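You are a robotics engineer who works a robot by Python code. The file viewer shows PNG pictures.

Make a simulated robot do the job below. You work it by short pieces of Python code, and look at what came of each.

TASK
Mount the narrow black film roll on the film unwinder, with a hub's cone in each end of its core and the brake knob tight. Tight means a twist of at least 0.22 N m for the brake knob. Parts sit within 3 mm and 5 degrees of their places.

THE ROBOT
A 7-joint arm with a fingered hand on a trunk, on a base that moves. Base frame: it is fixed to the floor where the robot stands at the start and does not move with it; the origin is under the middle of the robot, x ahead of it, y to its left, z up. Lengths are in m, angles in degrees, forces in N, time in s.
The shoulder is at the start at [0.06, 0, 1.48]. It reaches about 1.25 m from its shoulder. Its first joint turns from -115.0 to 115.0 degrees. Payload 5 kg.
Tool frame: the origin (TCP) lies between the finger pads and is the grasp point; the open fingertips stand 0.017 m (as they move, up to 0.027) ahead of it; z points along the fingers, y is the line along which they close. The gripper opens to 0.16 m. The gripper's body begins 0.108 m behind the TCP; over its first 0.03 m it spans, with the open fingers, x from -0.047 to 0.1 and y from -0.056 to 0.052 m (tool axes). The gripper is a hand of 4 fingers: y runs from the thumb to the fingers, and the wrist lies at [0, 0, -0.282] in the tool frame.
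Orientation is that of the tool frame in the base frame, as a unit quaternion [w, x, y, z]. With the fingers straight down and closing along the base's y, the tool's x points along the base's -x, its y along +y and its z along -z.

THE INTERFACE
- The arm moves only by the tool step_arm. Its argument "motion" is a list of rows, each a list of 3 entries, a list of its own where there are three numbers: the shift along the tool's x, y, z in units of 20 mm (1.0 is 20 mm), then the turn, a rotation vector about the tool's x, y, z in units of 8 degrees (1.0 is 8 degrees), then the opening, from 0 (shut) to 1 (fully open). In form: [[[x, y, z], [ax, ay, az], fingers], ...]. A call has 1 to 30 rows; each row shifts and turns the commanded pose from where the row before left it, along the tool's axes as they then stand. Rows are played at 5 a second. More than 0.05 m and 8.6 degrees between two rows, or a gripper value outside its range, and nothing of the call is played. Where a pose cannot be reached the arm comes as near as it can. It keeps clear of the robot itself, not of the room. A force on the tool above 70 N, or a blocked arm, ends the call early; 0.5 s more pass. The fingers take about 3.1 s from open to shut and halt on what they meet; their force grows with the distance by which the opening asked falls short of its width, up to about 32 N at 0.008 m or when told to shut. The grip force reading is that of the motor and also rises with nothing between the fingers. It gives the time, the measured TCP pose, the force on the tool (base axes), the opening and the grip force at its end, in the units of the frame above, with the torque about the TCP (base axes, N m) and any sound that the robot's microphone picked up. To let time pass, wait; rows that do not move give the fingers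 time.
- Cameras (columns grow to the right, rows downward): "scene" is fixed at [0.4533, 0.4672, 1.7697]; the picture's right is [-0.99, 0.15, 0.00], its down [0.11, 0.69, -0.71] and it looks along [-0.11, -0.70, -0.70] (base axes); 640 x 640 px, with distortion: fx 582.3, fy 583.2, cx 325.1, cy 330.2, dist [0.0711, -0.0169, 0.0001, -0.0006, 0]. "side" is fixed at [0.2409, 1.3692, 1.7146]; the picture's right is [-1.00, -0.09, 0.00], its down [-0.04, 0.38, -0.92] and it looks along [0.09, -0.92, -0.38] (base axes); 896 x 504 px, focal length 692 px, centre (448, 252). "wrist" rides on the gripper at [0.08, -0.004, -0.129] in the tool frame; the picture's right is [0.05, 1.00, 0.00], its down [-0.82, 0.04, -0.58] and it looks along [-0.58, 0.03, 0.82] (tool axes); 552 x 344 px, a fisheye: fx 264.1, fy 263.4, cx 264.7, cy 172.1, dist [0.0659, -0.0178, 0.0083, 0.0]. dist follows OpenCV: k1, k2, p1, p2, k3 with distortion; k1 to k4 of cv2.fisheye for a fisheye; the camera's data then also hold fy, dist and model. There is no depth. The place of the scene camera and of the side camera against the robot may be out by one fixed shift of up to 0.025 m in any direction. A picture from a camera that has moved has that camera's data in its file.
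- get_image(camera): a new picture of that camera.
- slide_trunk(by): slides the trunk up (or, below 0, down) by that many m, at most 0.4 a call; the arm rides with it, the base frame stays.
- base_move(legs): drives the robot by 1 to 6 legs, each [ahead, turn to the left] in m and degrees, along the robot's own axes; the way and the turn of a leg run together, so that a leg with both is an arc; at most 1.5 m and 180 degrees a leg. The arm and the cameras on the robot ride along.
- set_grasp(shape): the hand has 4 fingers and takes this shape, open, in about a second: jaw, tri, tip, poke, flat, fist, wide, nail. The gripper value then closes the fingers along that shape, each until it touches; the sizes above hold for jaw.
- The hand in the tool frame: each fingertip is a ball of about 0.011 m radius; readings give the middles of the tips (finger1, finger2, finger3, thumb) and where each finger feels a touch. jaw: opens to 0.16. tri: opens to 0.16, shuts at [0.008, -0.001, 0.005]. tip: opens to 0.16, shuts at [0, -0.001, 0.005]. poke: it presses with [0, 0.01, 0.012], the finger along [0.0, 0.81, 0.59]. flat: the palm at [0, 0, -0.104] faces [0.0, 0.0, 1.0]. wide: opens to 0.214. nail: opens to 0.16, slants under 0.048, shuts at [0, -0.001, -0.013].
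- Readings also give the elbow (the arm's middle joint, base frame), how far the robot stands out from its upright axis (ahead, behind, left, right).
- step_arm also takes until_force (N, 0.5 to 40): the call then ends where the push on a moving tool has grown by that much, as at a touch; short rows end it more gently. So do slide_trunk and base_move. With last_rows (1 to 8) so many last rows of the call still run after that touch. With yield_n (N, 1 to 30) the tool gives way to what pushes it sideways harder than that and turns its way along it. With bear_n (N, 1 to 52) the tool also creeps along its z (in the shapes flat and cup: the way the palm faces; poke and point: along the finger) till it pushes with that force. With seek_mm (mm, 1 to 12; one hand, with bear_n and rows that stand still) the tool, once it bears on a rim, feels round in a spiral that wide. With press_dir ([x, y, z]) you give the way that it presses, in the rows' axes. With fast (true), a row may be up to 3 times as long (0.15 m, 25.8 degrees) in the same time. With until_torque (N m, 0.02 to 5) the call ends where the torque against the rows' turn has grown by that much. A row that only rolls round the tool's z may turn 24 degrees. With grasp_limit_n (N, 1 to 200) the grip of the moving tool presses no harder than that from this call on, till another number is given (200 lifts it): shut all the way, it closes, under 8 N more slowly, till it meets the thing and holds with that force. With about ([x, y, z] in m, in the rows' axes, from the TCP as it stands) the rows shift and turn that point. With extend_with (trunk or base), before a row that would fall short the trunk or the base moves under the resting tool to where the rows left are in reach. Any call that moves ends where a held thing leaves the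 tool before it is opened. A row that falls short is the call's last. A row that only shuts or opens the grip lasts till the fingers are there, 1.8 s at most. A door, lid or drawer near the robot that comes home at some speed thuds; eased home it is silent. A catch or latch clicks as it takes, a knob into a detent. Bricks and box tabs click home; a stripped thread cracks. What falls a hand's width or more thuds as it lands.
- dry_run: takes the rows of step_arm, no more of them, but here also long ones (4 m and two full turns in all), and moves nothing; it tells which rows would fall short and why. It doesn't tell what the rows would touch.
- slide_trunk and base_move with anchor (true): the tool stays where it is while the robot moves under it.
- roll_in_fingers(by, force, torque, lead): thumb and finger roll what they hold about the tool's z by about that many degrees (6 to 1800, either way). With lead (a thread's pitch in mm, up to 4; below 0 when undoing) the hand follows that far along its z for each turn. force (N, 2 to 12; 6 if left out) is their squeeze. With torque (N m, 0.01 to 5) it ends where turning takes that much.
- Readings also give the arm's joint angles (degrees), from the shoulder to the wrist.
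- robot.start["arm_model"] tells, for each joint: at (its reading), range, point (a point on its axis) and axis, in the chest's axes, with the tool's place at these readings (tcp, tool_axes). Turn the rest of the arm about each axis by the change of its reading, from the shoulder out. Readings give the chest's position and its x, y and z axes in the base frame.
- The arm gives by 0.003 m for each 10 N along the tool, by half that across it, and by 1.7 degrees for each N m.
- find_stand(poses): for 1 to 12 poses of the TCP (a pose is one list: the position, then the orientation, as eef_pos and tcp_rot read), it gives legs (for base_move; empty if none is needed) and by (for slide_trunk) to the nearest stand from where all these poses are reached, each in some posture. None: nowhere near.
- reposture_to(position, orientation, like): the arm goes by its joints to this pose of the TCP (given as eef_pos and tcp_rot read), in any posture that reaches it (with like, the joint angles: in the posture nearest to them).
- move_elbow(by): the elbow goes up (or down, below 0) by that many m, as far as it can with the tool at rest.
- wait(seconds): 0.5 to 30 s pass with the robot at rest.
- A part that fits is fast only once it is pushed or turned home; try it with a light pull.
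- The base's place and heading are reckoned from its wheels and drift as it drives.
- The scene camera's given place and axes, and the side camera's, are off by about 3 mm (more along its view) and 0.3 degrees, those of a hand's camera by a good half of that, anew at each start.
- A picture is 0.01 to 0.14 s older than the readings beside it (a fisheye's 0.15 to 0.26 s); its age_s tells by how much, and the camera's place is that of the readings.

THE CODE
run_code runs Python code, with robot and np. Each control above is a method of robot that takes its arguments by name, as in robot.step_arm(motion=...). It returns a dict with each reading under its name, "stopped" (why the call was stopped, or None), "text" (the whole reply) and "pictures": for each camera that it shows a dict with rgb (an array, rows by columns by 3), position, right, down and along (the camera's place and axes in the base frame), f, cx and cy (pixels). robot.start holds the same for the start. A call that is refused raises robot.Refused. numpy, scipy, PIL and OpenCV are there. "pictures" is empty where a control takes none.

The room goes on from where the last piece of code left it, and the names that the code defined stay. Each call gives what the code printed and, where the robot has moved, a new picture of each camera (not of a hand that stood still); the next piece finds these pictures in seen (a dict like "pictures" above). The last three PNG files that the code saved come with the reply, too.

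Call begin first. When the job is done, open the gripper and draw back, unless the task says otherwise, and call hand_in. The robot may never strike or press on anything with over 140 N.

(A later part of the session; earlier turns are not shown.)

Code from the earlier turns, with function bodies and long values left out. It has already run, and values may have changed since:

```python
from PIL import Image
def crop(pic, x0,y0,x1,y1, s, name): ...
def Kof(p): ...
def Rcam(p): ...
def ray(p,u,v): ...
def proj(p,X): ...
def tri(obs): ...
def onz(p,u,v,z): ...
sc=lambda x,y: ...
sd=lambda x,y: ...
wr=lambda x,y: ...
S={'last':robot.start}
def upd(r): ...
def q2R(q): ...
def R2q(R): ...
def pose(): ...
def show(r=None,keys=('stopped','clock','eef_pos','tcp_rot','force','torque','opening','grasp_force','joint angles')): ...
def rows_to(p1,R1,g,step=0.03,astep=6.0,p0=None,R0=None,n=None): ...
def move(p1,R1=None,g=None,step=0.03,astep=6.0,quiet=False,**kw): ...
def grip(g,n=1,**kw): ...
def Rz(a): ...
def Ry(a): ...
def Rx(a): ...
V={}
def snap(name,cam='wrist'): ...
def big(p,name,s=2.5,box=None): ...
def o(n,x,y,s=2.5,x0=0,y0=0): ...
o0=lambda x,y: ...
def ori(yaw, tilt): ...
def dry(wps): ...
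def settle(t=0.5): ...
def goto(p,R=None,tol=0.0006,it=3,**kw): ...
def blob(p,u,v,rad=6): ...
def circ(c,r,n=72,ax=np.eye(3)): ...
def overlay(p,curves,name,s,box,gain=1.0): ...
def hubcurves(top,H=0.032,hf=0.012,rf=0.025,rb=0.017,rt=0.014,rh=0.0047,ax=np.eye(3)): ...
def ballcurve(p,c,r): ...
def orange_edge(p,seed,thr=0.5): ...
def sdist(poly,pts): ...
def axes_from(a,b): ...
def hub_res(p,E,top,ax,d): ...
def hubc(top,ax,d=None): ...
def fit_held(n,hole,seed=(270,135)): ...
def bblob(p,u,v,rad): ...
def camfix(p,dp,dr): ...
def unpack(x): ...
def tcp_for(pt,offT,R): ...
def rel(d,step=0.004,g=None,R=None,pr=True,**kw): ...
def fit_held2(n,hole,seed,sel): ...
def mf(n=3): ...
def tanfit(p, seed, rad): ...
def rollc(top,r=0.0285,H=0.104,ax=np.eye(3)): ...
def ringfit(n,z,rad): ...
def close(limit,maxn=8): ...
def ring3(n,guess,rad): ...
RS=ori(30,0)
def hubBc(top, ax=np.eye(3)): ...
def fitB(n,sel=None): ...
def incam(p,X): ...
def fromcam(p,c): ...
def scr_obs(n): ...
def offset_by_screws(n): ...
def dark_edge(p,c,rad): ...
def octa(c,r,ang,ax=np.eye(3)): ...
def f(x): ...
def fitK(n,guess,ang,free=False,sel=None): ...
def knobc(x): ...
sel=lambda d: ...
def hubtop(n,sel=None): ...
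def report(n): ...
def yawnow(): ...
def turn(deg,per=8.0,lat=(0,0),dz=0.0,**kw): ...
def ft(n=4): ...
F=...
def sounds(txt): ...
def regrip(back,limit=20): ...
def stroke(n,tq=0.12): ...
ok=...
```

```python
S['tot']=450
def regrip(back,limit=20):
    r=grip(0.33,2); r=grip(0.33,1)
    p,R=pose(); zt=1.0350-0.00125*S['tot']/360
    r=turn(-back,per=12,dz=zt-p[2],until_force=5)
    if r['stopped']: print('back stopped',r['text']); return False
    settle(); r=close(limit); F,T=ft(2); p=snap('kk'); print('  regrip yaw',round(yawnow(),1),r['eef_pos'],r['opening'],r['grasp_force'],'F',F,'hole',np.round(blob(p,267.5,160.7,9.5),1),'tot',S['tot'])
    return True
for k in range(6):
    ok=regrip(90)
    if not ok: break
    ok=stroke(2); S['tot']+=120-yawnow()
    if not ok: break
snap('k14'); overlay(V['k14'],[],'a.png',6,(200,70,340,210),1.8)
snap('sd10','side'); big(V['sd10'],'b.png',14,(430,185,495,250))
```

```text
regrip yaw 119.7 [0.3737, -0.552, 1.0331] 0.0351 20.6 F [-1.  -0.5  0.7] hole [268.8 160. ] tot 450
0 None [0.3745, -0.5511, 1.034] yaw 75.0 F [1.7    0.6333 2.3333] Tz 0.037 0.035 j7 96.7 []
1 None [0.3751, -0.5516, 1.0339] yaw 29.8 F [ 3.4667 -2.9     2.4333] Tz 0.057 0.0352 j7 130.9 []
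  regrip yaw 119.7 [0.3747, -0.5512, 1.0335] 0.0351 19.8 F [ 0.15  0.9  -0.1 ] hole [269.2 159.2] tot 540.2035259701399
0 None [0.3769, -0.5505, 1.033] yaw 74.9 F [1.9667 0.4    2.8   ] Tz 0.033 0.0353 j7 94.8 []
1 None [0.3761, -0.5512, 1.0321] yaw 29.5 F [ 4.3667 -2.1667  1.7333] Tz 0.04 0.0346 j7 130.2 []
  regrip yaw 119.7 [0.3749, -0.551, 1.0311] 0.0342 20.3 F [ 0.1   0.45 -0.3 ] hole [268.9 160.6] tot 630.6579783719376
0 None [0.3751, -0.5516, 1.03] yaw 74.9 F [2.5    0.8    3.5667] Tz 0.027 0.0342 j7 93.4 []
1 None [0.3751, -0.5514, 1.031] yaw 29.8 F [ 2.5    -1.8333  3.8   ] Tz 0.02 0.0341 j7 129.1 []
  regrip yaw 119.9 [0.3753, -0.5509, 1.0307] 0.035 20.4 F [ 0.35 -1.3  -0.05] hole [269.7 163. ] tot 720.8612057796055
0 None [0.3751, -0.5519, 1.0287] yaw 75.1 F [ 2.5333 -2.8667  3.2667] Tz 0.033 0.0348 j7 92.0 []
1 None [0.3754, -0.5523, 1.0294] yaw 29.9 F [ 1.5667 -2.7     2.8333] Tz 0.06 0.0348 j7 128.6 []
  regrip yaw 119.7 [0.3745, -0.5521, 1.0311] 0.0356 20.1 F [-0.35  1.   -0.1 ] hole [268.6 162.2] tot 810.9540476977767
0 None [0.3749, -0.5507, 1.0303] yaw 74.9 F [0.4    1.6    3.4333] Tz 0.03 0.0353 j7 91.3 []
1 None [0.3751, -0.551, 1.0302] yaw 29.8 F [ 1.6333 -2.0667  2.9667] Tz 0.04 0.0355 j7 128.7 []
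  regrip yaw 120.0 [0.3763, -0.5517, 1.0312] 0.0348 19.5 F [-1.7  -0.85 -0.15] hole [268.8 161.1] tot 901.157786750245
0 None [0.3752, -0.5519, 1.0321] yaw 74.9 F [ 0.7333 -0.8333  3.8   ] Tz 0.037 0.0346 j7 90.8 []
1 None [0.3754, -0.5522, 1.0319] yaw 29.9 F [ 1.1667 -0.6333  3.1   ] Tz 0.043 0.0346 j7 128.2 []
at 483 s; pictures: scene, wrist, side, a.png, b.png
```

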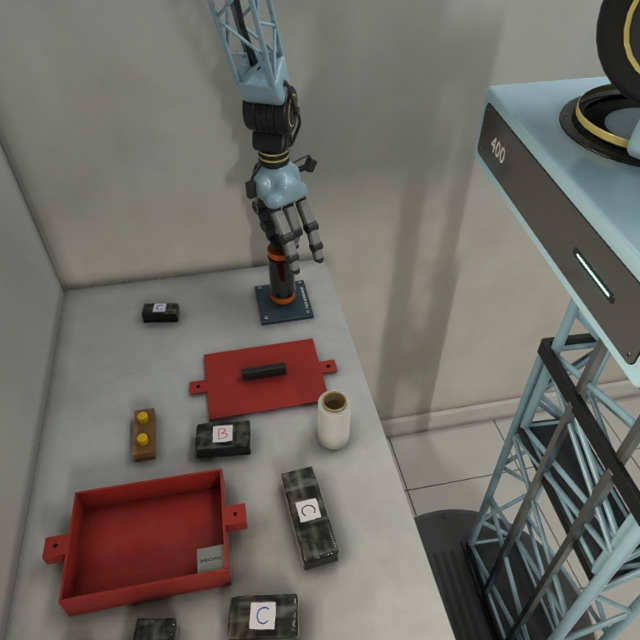

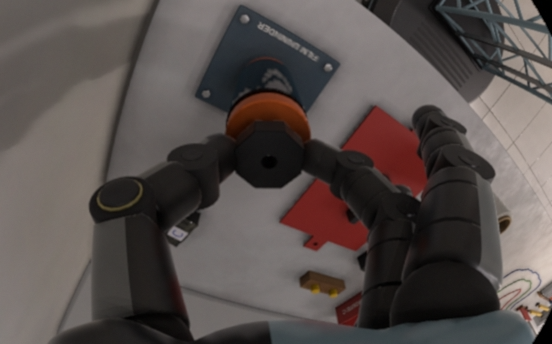

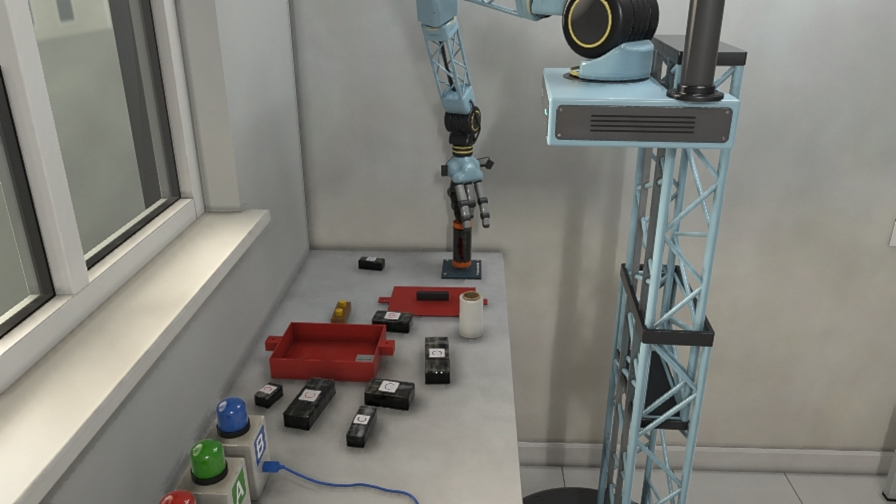

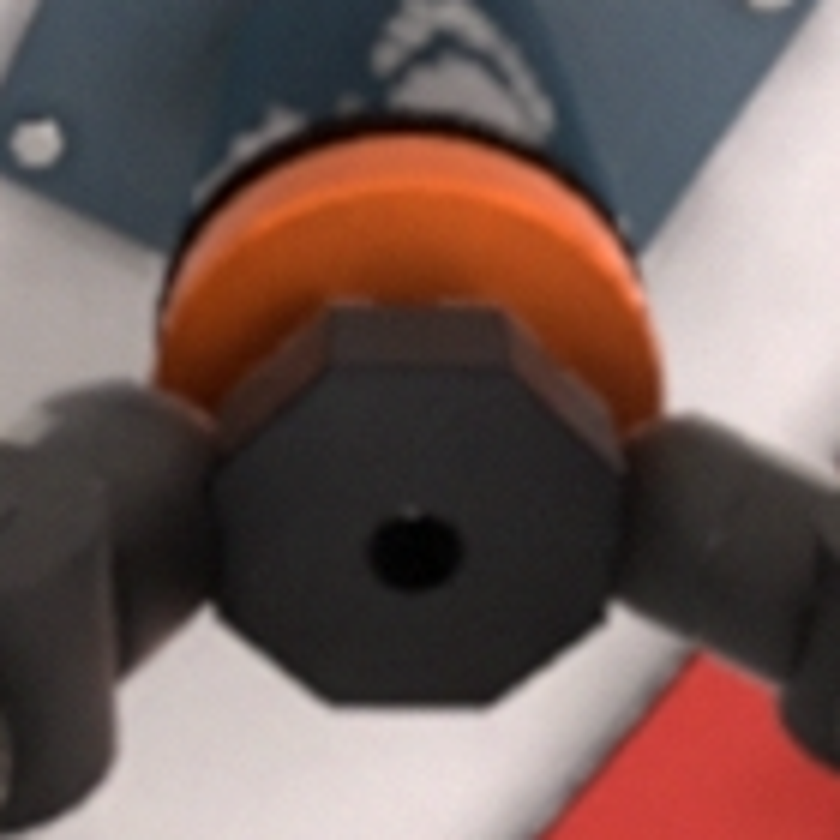

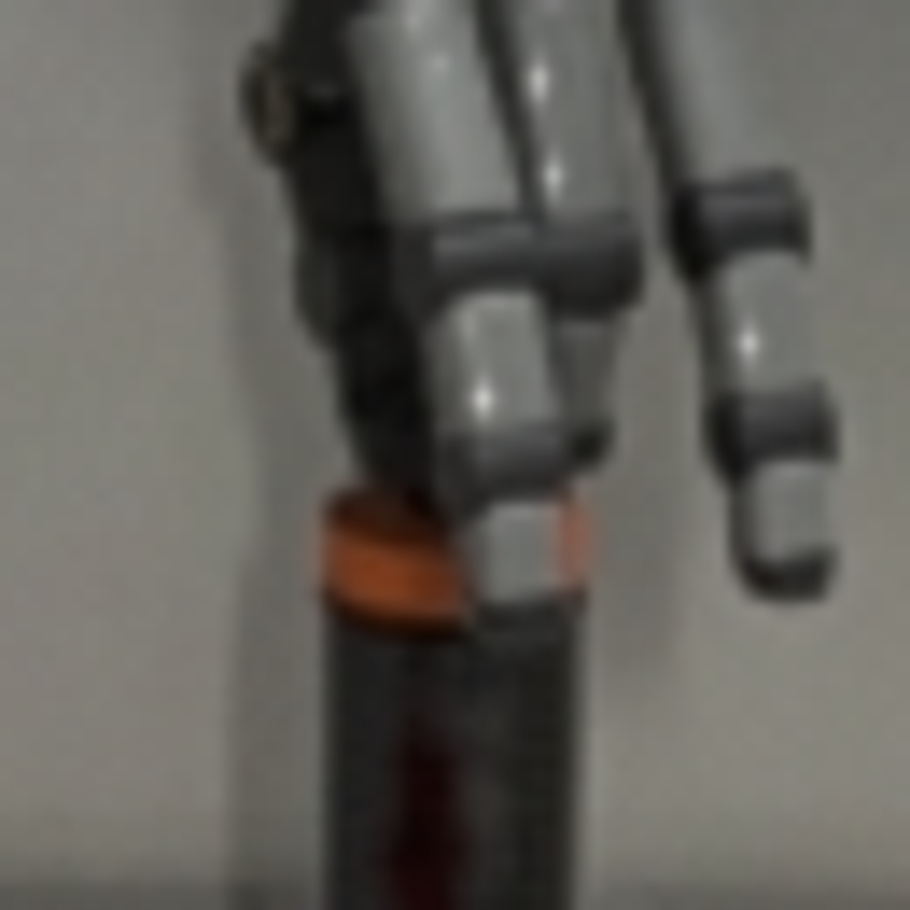

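```python
for k in range(5):
    ok=regrip(90)
    if not ok: break
    ok=stroke(2); S['tot']+=120-yawnow()
    if not ok: break
snap('k15'); overlay(V['k15'],[],'a.png',6,(200,70,340,210),1.8); print(S['tot'])
```

```text
regrip yaw 119.7 [0.3733, -0.5526, 1.0314] 0.0328 20.2 F [-1.45 -0.45 -0.65] hole [267.4 162. ] tot 991.2502000307219
0 None [0.3748, -0.5512, 1.0301] yaw 74.6 F [-0.8     0.7667  3.5333] Tz 0.04 0.0328 j7 90.2 []
1 None [0.376, -0.5517, 1.0297] yaw 29.5 F [2.5667 0.7    3.3333] Tz 0.037 0.0327 j7 128.1 []
  regrip yaw 120.0 [0.3743, -0.5522, 1.032] 0.0333 19.7 F [-1.25 -0.55  0.25] hole [267.3 159.4] tot 1081.7048251492483
0 None [0.3743, -0.5519, 1.0319] yaw 74.8 F [1.3667 0.5667 3.1   ] Tz 0.04 0.0334 j7 89.7 []
1 None [0.3749, -0.5522, 1.0316] yaw 30.1 F [2.6333 0.2333 2.1667] Tz 0.007 0.0333 j7 127.2 []
  regrip yaw 119.6 [0.3735, -0.5514, 1.0298] 0.0334 19.8 F [-0.2   0.85  0.35] hole [267.5 160.9] tot 1171.5752201262587
0 None [0.3738, -0.5507, 1.0304] yaw 74.9 F [2.9667 3.7    2.5   ] Tz 0.063 0.0334 j7 89.6 []
1 None [0.3759, -0.5513, 1.0295] yaw 29.5 F [3.1333 0.9667 2.5   ] Tz 0.04 0.0334 j7 127.2 []
  regrip yaw 119.6 [0.3743, -0.5509, 1.0291] 0.0342 20.2 F [-0.7  -0.6  -0.05] hole [269.1 160.6] tot 1262.0294880981603
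0 None [0.3761, -0.5519, 1.0294] yaw 74.8 F [2.1333 0.4    2.5333] Tz 0.013 0.0345 j7 88.9 []
1 None [0.375, -0.5514, 1.0296] yaw 29.9 F [ 2.0333 -2.2333  2.4333] Tz 0.043 0.0343 j7 127.5 []
  regrip yaw 119.7 [0.3757, -0.5497, 1.0317] 0.0345 19.9 F [-2.4  -1.15  0.55] hole [269.4 159.6] tot 1352.122756032415
0 None [0.3762, -0.5512, 1.03] yaw 74.7 F [ 1.7333 -0.2667  3.3   ] Tz 0.02 0.0344 j7 88.8 []
1 None [0.3766, -0.5514, 1.0299] yaw 30.0 F [ 2.3333 -1.5333  3.0667] Tz 0.05 0.0344 j7 126.9 []
1442.104401831167
at 566 s; pictures: scene, wrist, side, a.png
```

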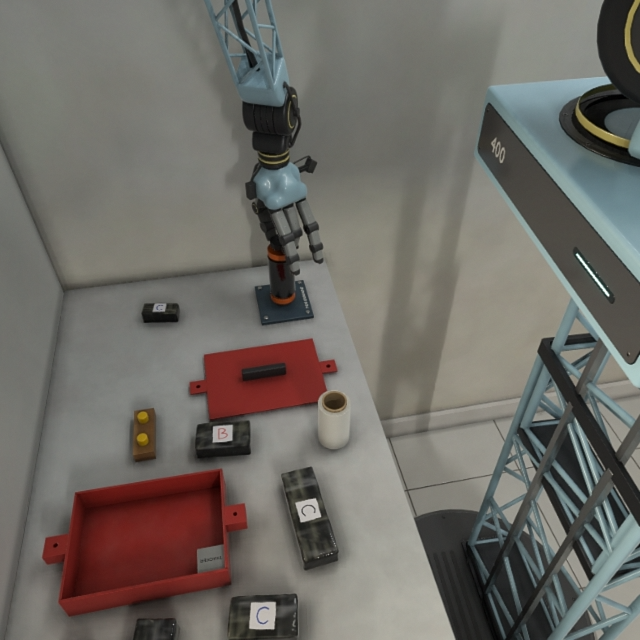

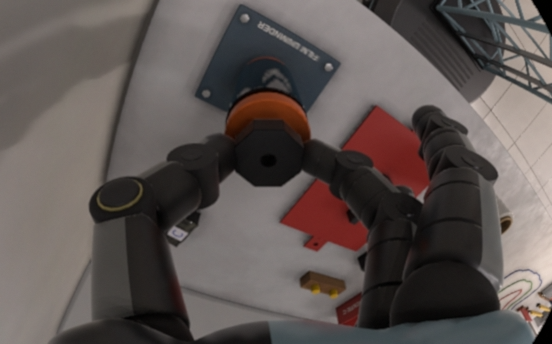

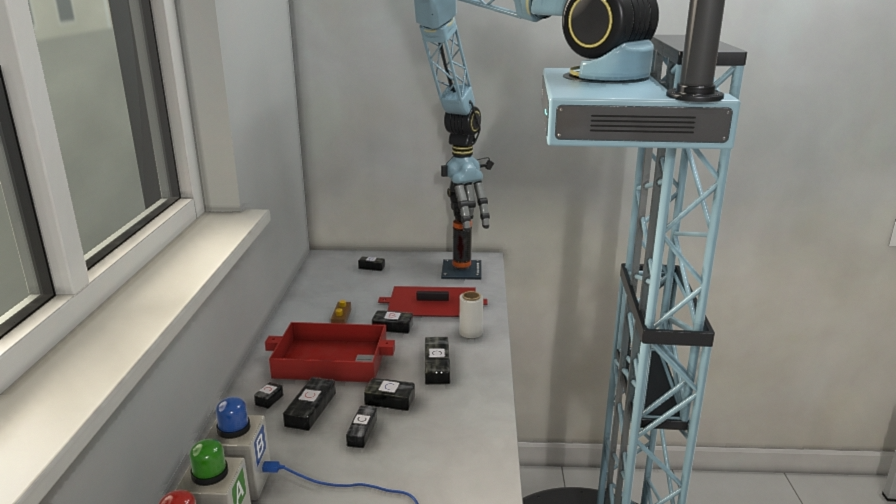

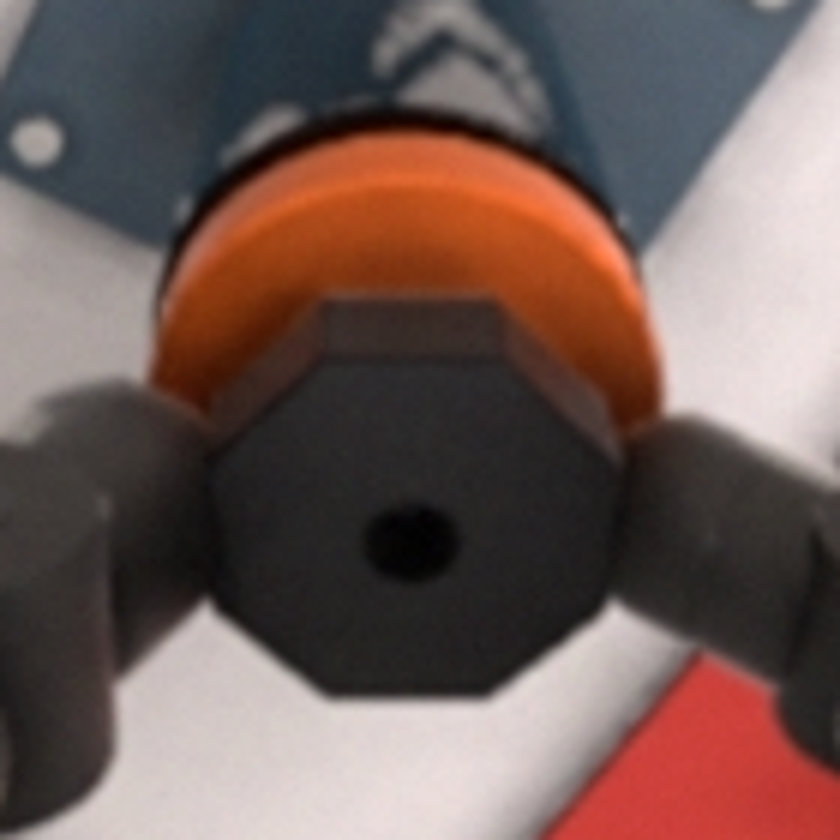

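```python
r=grip(0.4,3); r=rel([0,0,0.06],step=0.008,R=RS,until_force=5); settle()
snap('k16'); snap('sd11','side'); snap('sc11','scene')
W=Image.new('RGB',(1600,900))
W.paste(overlay(V['sd9'],[],None,20,(442,195,482,240),1.6),(0,0)); W.paste(overlay(V['sd11'],[],None,20,(442,195,482,240),1.6),(800,0)); W.save('a.png')
goto([0.345,-0.55,1.075],ori(0,35),step=0.01,astep=4,it=1)
goto([0.325,-0.55,1.01],ori(0,40),step=0.008,astep=4,it=1,until_force=5); snap('k17')
overlay(V['k17'],[],'b.png',7,(190,90,350,240),1.8)
```

```text
rel: stopped None pos [0.3749, -0.5512, 1.0881] F [-0.7, 0.2, -0.4] T [0.0, -0.01, 0.0] open 0.0638 0.0
goto [ 0.3447 -0.5501  1.0765] err [-0.3 -0.1  1.5] n 0 F [0.01, 0.03, -0.23] J [69.1, 69.1, -9.5, 106.5, 99.6, 42.5, 100.7]
goto [ 0.3235 -0.549   1.0096] err [-1.5  1.  -0.4] n 0 F [0.29, 0.69, -0.28] J [73.7, 77.9, -8.4, 100.8, 101.3, 47.6, 94.7]
at 581 s; pictures: scene, wrist, side, a.png, b.png
```

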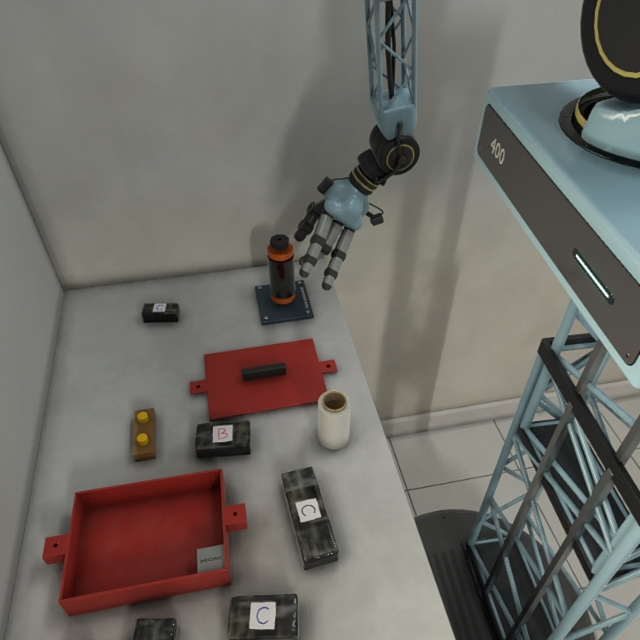

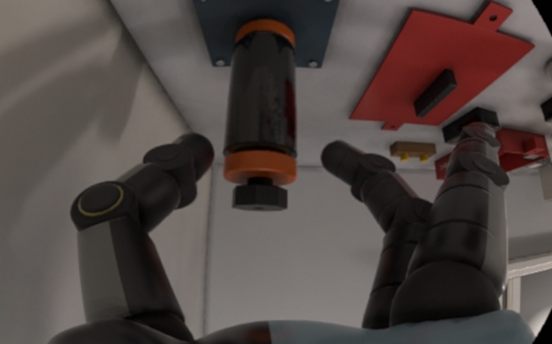

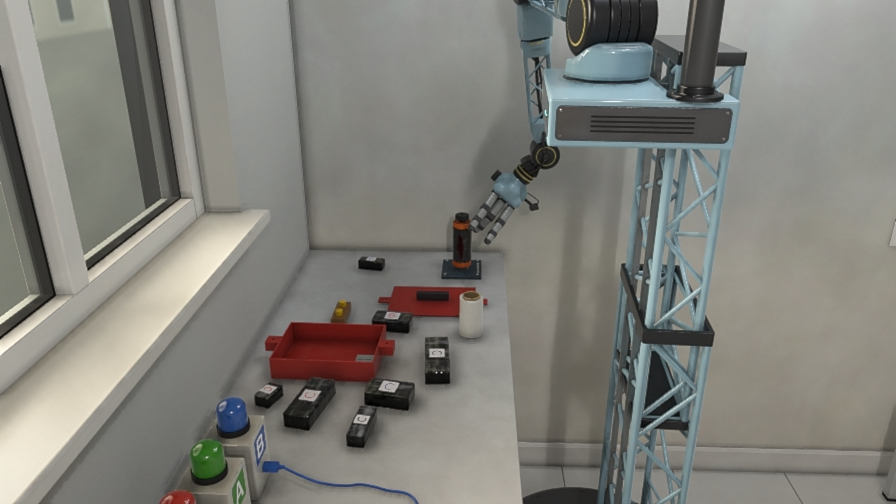

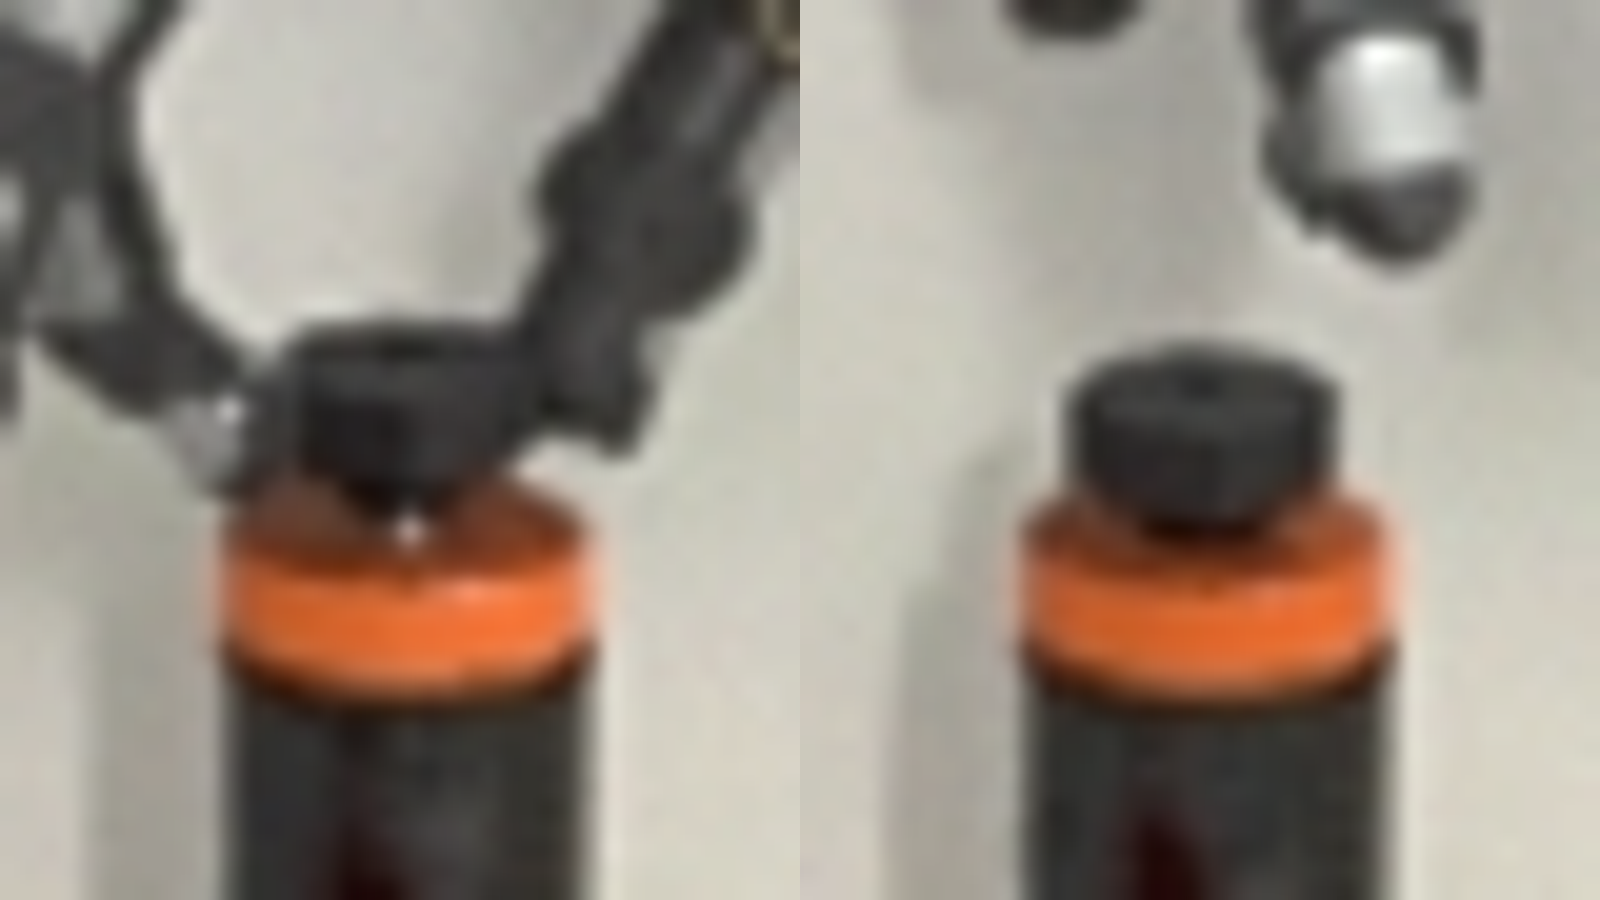

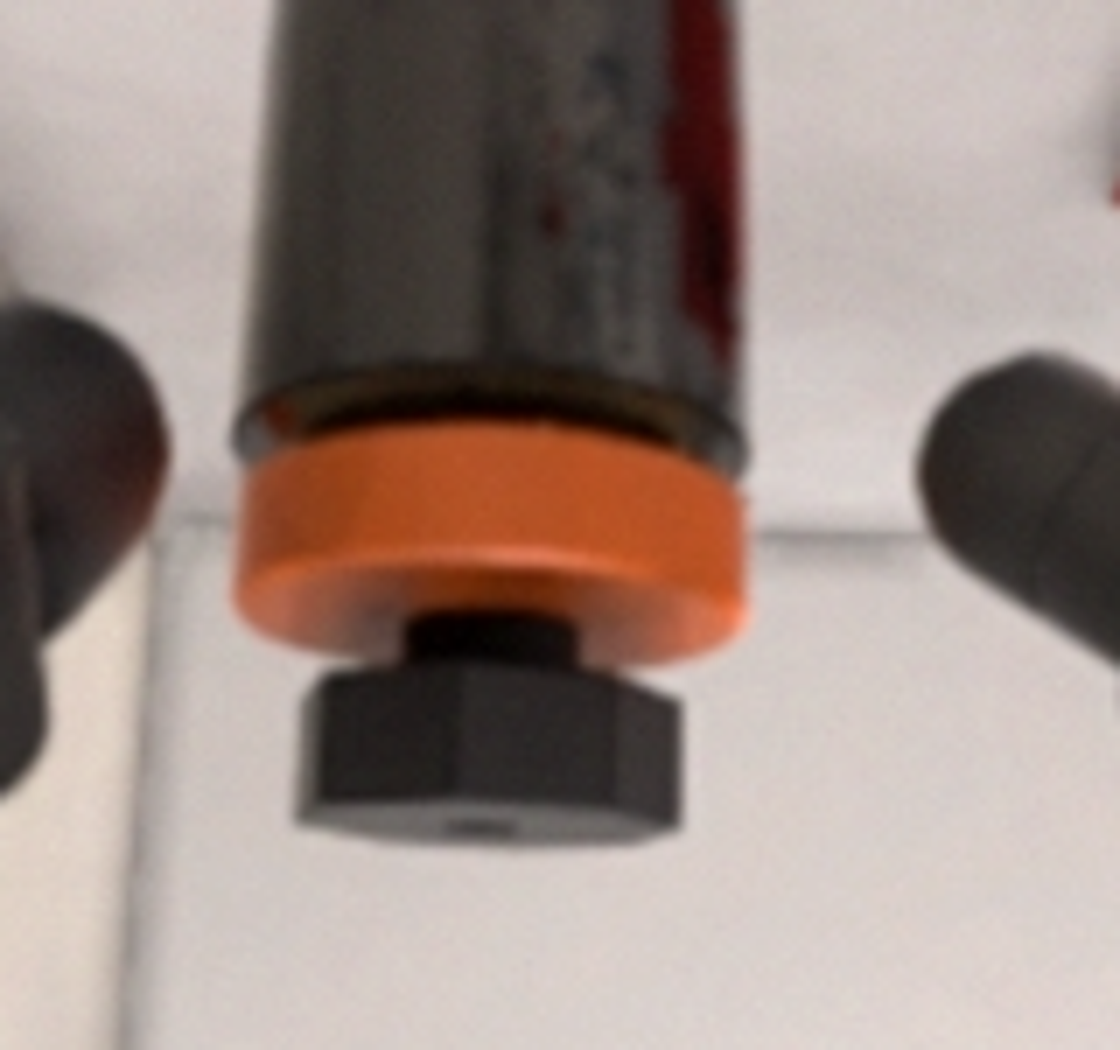

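```python
move([0.33,-0.55,1.085],ori(0,35),step=0.01,astep=4)
move([0.375,-0.551,1.085],ori(30,0),step=0.01,astep=5)
goto([0.375,-0.5513,1.07],ori(120,0),step=0.01,it=2)
S['g']=0.36
p,R=pose(); r=rel(np.array([0.3750,-0.5513,1.0295])-p,step=0.004,R=ori(120,0),until_force=5); settle(); snap('k18')
x=fitK('k18',np.array([0.376,-0.551,1.032]),7.5,free=True)
overlay(V['k18'],knobc(x),'a.png',6,(180,70,360,210),1.8)
```

```text
move: stopped None pos [ 0.3307 -0.5503  1.0859] err mm [ 0.7 -0.3  0.9] ang 0.31 F [-0.2, 0.1, 0.0]
move: stopped None pos [ 0.3754 -0.5493  1.0827] err mm [ 0.4  1.7 -2.3] ang 0.12 F [-0.4, -0.1, -0.6]
goto [ 0.3738 -0.5521  1.0702] err [-1.2 -0.8  0.2] n 1 F [0.19, 0.16, -0.15] J [50.7, 66.6, -12.1, 99.2, 37.6, 18.4, 58.1]
rel: stopped None pos [0.3763, -0.5511, 1.0286] F [0.0, 0.7, 0.0] T [0.01, 0.0, 0.0] open 0.0577 0.0
k18 [ 0.3832 -0.5658  1.0541 11.4294 -2.5732 -2.9656] 4.23 tool [ 0.0164  0.0012 -0.0253] hole [271.158  161.4185]
at 596 s; pictures: scene, wrist, side, a.png
```

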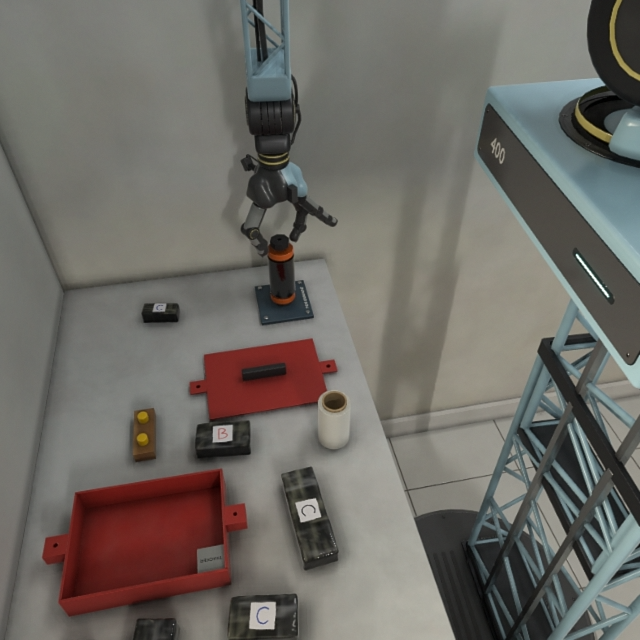

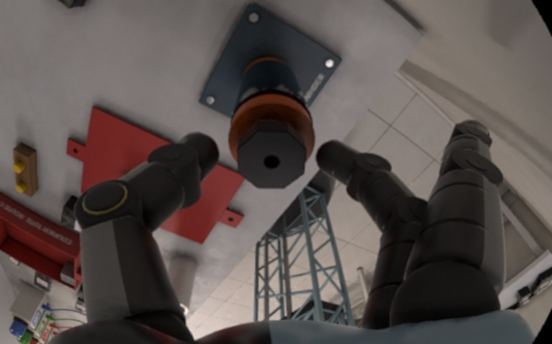

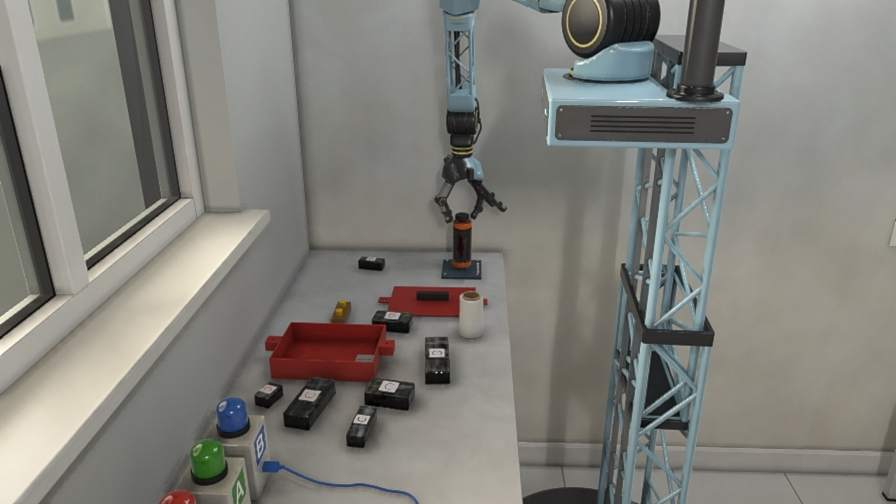

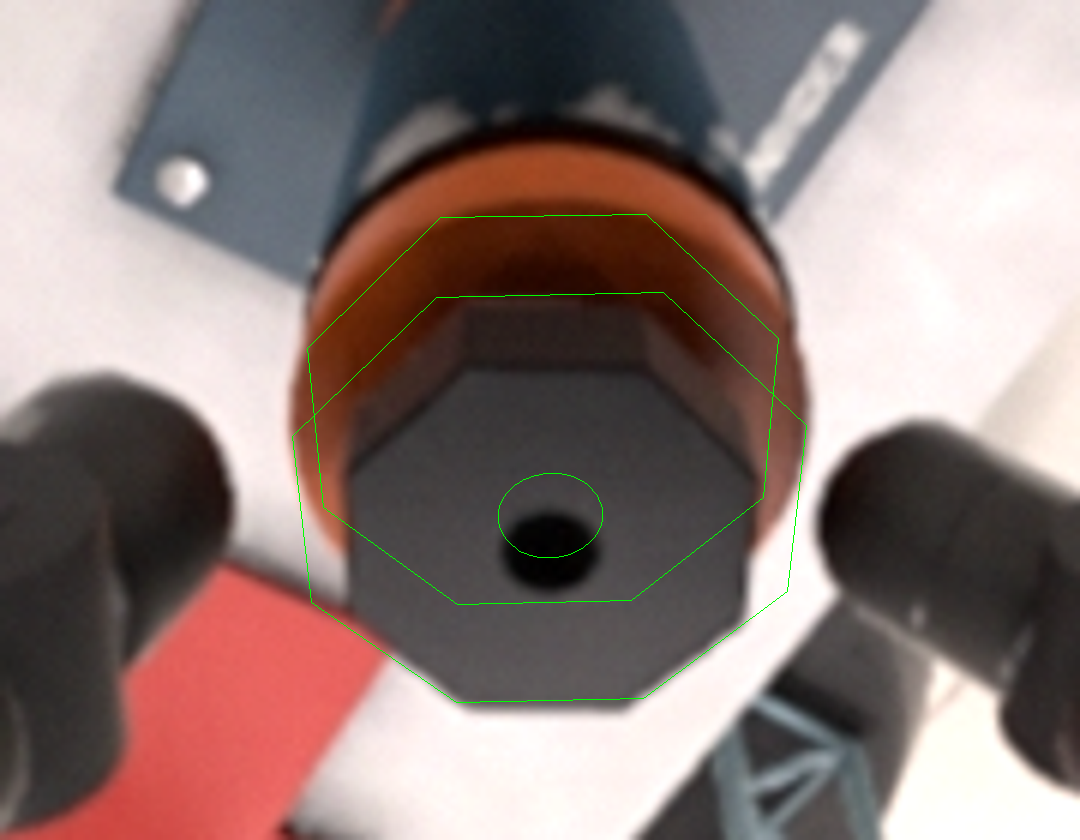

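```python
rel([-0.0015,-0.0009,0.0003],pr=False); settle(); r=close(20); F,T=ft(2); print(r['eef_pos'],r['opening'],F,np.round(blob(snap('kk'),267.5,160.7,9.5),1))
ok=stroke(2,0.1); S['tot']+=120-yawnow()
for k in range(5):
    if not ok: break
    ok=regrip(90)
    if not ok: break
    ok=stroke(2,0.1); S['tot']+=120-yawnow()
snap('k19'); overlay(V['k19'],[],'a.png',6,(200,70,340,210),1.8); print(S['tot'])
```

```text
[0.3743, -0.5528, 1.0289] 0.0345 [-0.75 -0.55  0.65] [268.  162.4]
0 None [0.3745, -0.5526, 1.0285] yaw 75.0 F [1.6667 0.3    3.7   ] Tz 0.12 0.0344 j7 89.6 []
1487.0580876429074
at 606 s; pictures: scene, wrist, side, a.png
```

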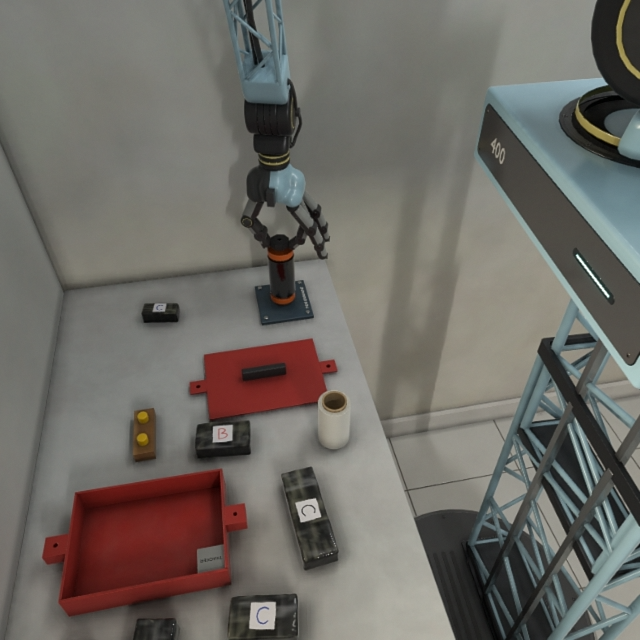

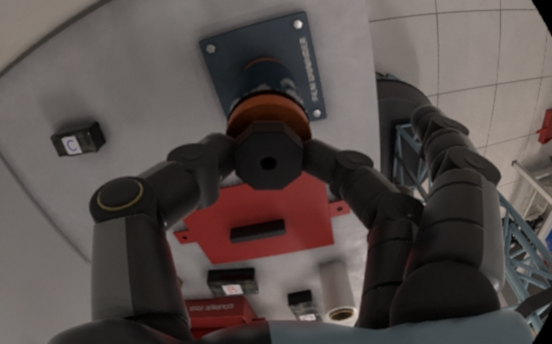

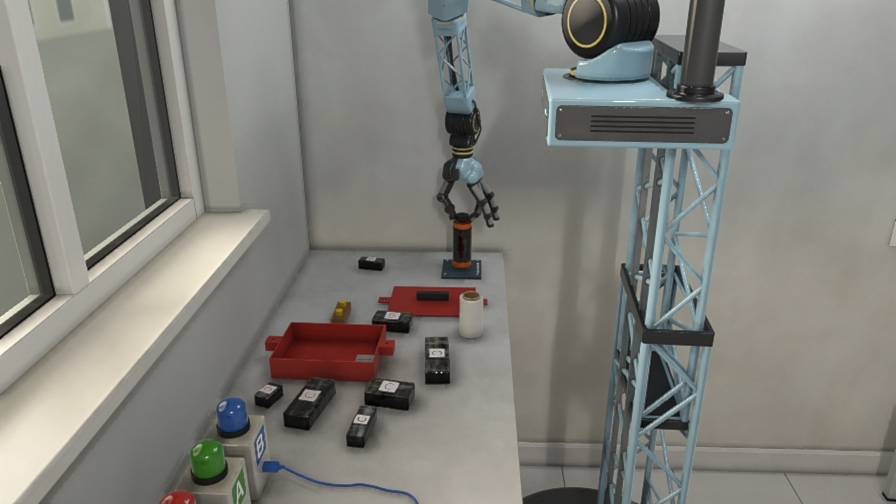

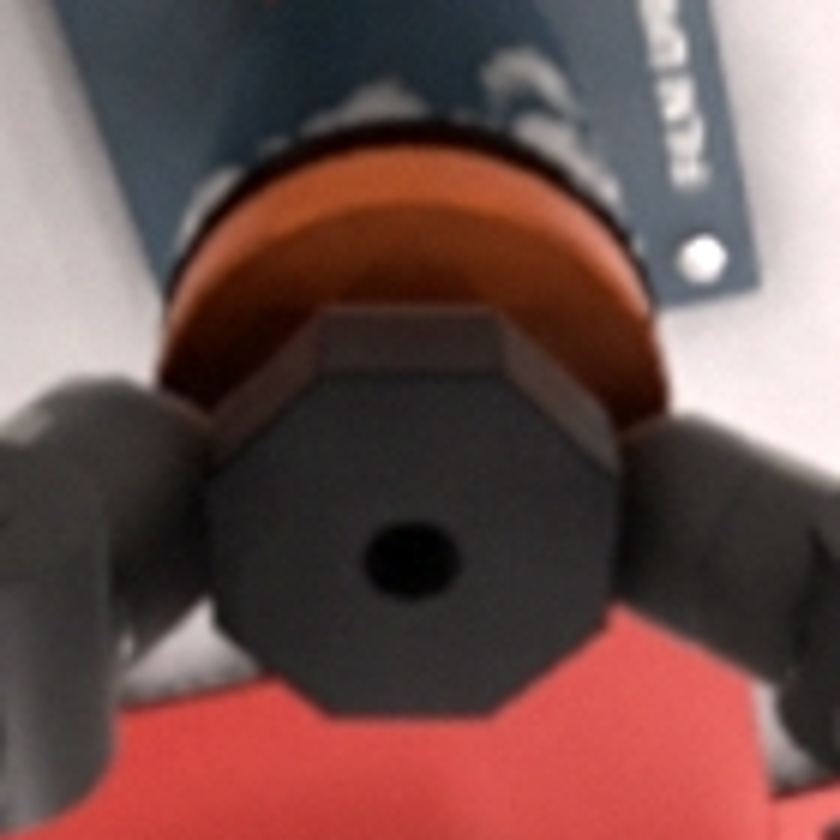

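```python
r=grip(0.0,3,grasp_limit_n=28); print(r['grasp_force'])
for i in range(12):
    r=turn(5,per=1.7); txt=r['text']; F,T=ft(5); r=S['last']
    print(i,r['stopped'],'yaw',round(yawnow(),1),'F',F,'T',T,r['opening'],r['grasp_force'],sounds(txt))
    if T[2]>0.31 or sounds(txt): break
snap('k20'); overlay(V['k20'],[],'a.png',6,(200,70,340,210),1.8)
```

```text
27.9
0 None yaw 70.0 F [ 2.48 -1.16  3.16] T [-0.014  0.004  0.084] 0.0339 27.4 []
1 None yaw 65.4 F [-0.64  0.24  0.8 ] T [0.02  0.022 0.12 ] 0.0339 28.3 []
2 None yaw 60.2 F [3.12 1.14 3.3 ] T [0.004 0.018 0.154] 0.0339 28.5 []
3 None yaw 55.5 F [0.26 0.82 1.1 ] T [0.016 0.04  0.174] 0.0339 27.8 []
4 None yaw 50.4 F [3.24 1.68 2.98] T [0.014 0.024 0.202] 0.0339 28.5 []
5 None yaw 45.1 F [2.98 0.28 0.92] T [0.02  0.    0.196] 0.0339 27.7 []
6 None yaw 40.3 F [ 2.22 -2.18  2.18] T [0.046 0.026 0.124] 0.0344 28.7 []
7 None yaw 35.6 F [ 1.8  -1.96  2.72] T [0.064 0.058 0.26 ] 0.0342 28.5 []
8 None yaw 30.4 F [1.18 0.5  0.4 ] T [0.128 0.078 0.272] 0.0346 27.6 []
9 None yaw 25.4 F [2.84 0.   3.26] T [0.106 0.068 0.308] 0.0343 27.7 []
10 None yaw 20.5 F [ 2.44 -0.58  3.94] T [0.108 0.05  0.326] 0.0348 28.0 []
at 643 s; pictures: scene, wrist, side, a.png
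```

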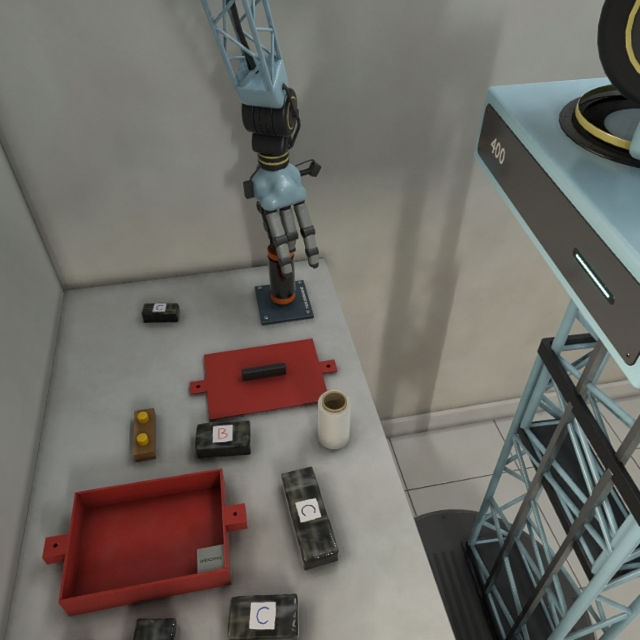

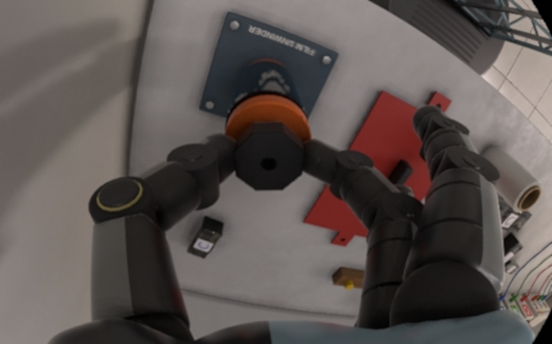

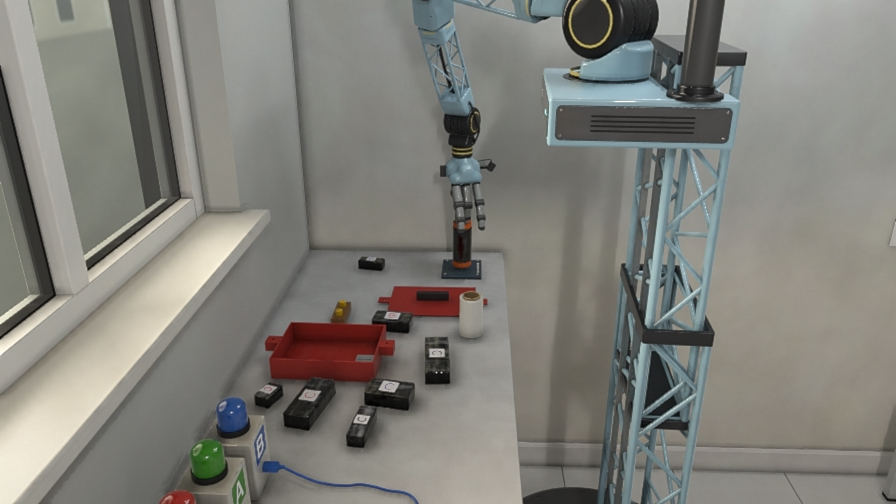

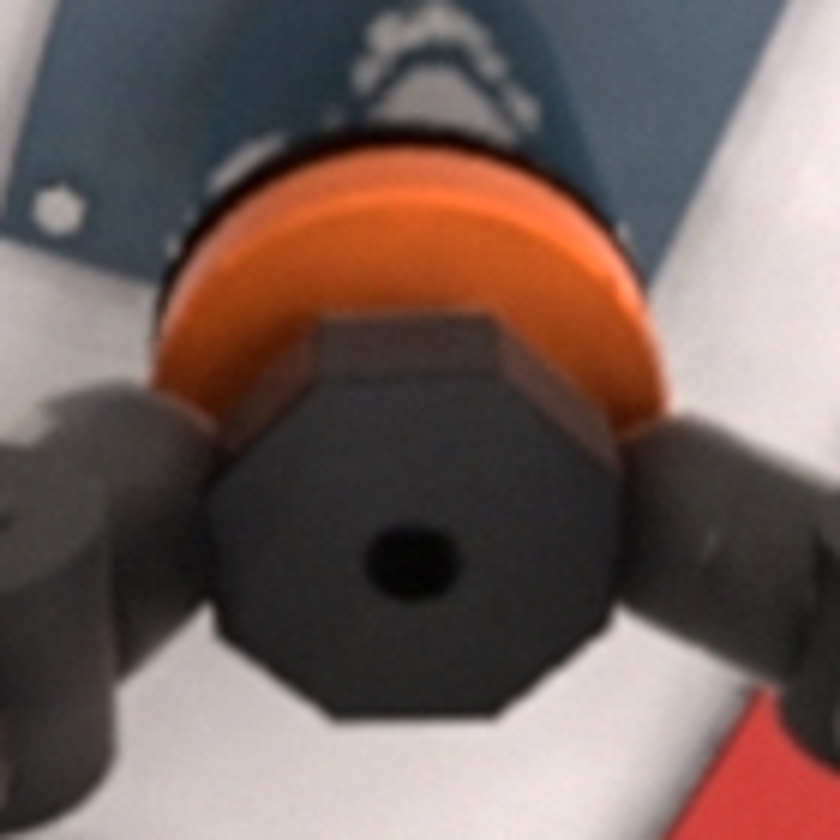

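```python
F,T=ft(8); print(F,T,S['last']['touch'] if 'touch' in S['last'] else None)
r=grip(0.4,3); F,T=ft(4); print('open',r['opening'],F,T,sounds(r['text'])); snap('k21')
r=rel([0,0,0.06],step=0.008,until_force=5); settle()
move([0.345,-0.55,1.085],ori(0,35),step=0.01,astep=4)
goto([0.315,-0.55,1.00],ori(0,45),step=0.008,astep=4,it=1,until_force=5); snap('k22')
goto([0.305,-0.55,0.925],ori(0,45),step=0.008,astep=4,it=1,until_force=5); snap('k23')
overlay(V['k21'],[],'a.png',6,(200,70,340,210),1.8)
overlay(V['k22'],[],'b.png',5,(180,0,350,230),1.8)
overlay(V['k23'],[],'c.png',4,(160,40,370,330),1.8)
```

```text
[ 2.0125 -0.7     3.7125] [0.1275 0.0537 0.3237] [None, [-0.0012, 0.0202, 0.0063], None, [0.0012, -0.019, 0.0026]]
open 0.0641 [-0.325  0.075 -0.025] [-0.0025  0.      0.005 ] []
rel: stopped None pos [0.3748, -0.552, 1.0876] F [0.5, -0.5, 0.0] T [0.02, -0.01, 0.02] open 0.0641 0.1
move: stopped None pos [ 0.3442 -0.5492  1.085 ] err mm [-0.8  0.8  0. ] ang 0.53 F [0.3, 0.9, 0.2]
goto [ 0.3134 -0.551   0.999 ] err [-1.6 -1.  -1. ] n 0 F [-0.2, -0.18, -0.67] J [77.6, 81.1, -7.6, 98.0, 99.3, 52.6, 93.4]
goto [ 0.3058 -0.5499  0.923 ] err [ 0.8  0.1 -2. ] n 0 F [0.57, -0.45, -0.37] J [78.3, 89.2, -7.6, 90.1, 99.5, 52.2, 92.7]
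at 668 s; pictures: scene, wrist, side, a.png, b.png, c.png
```

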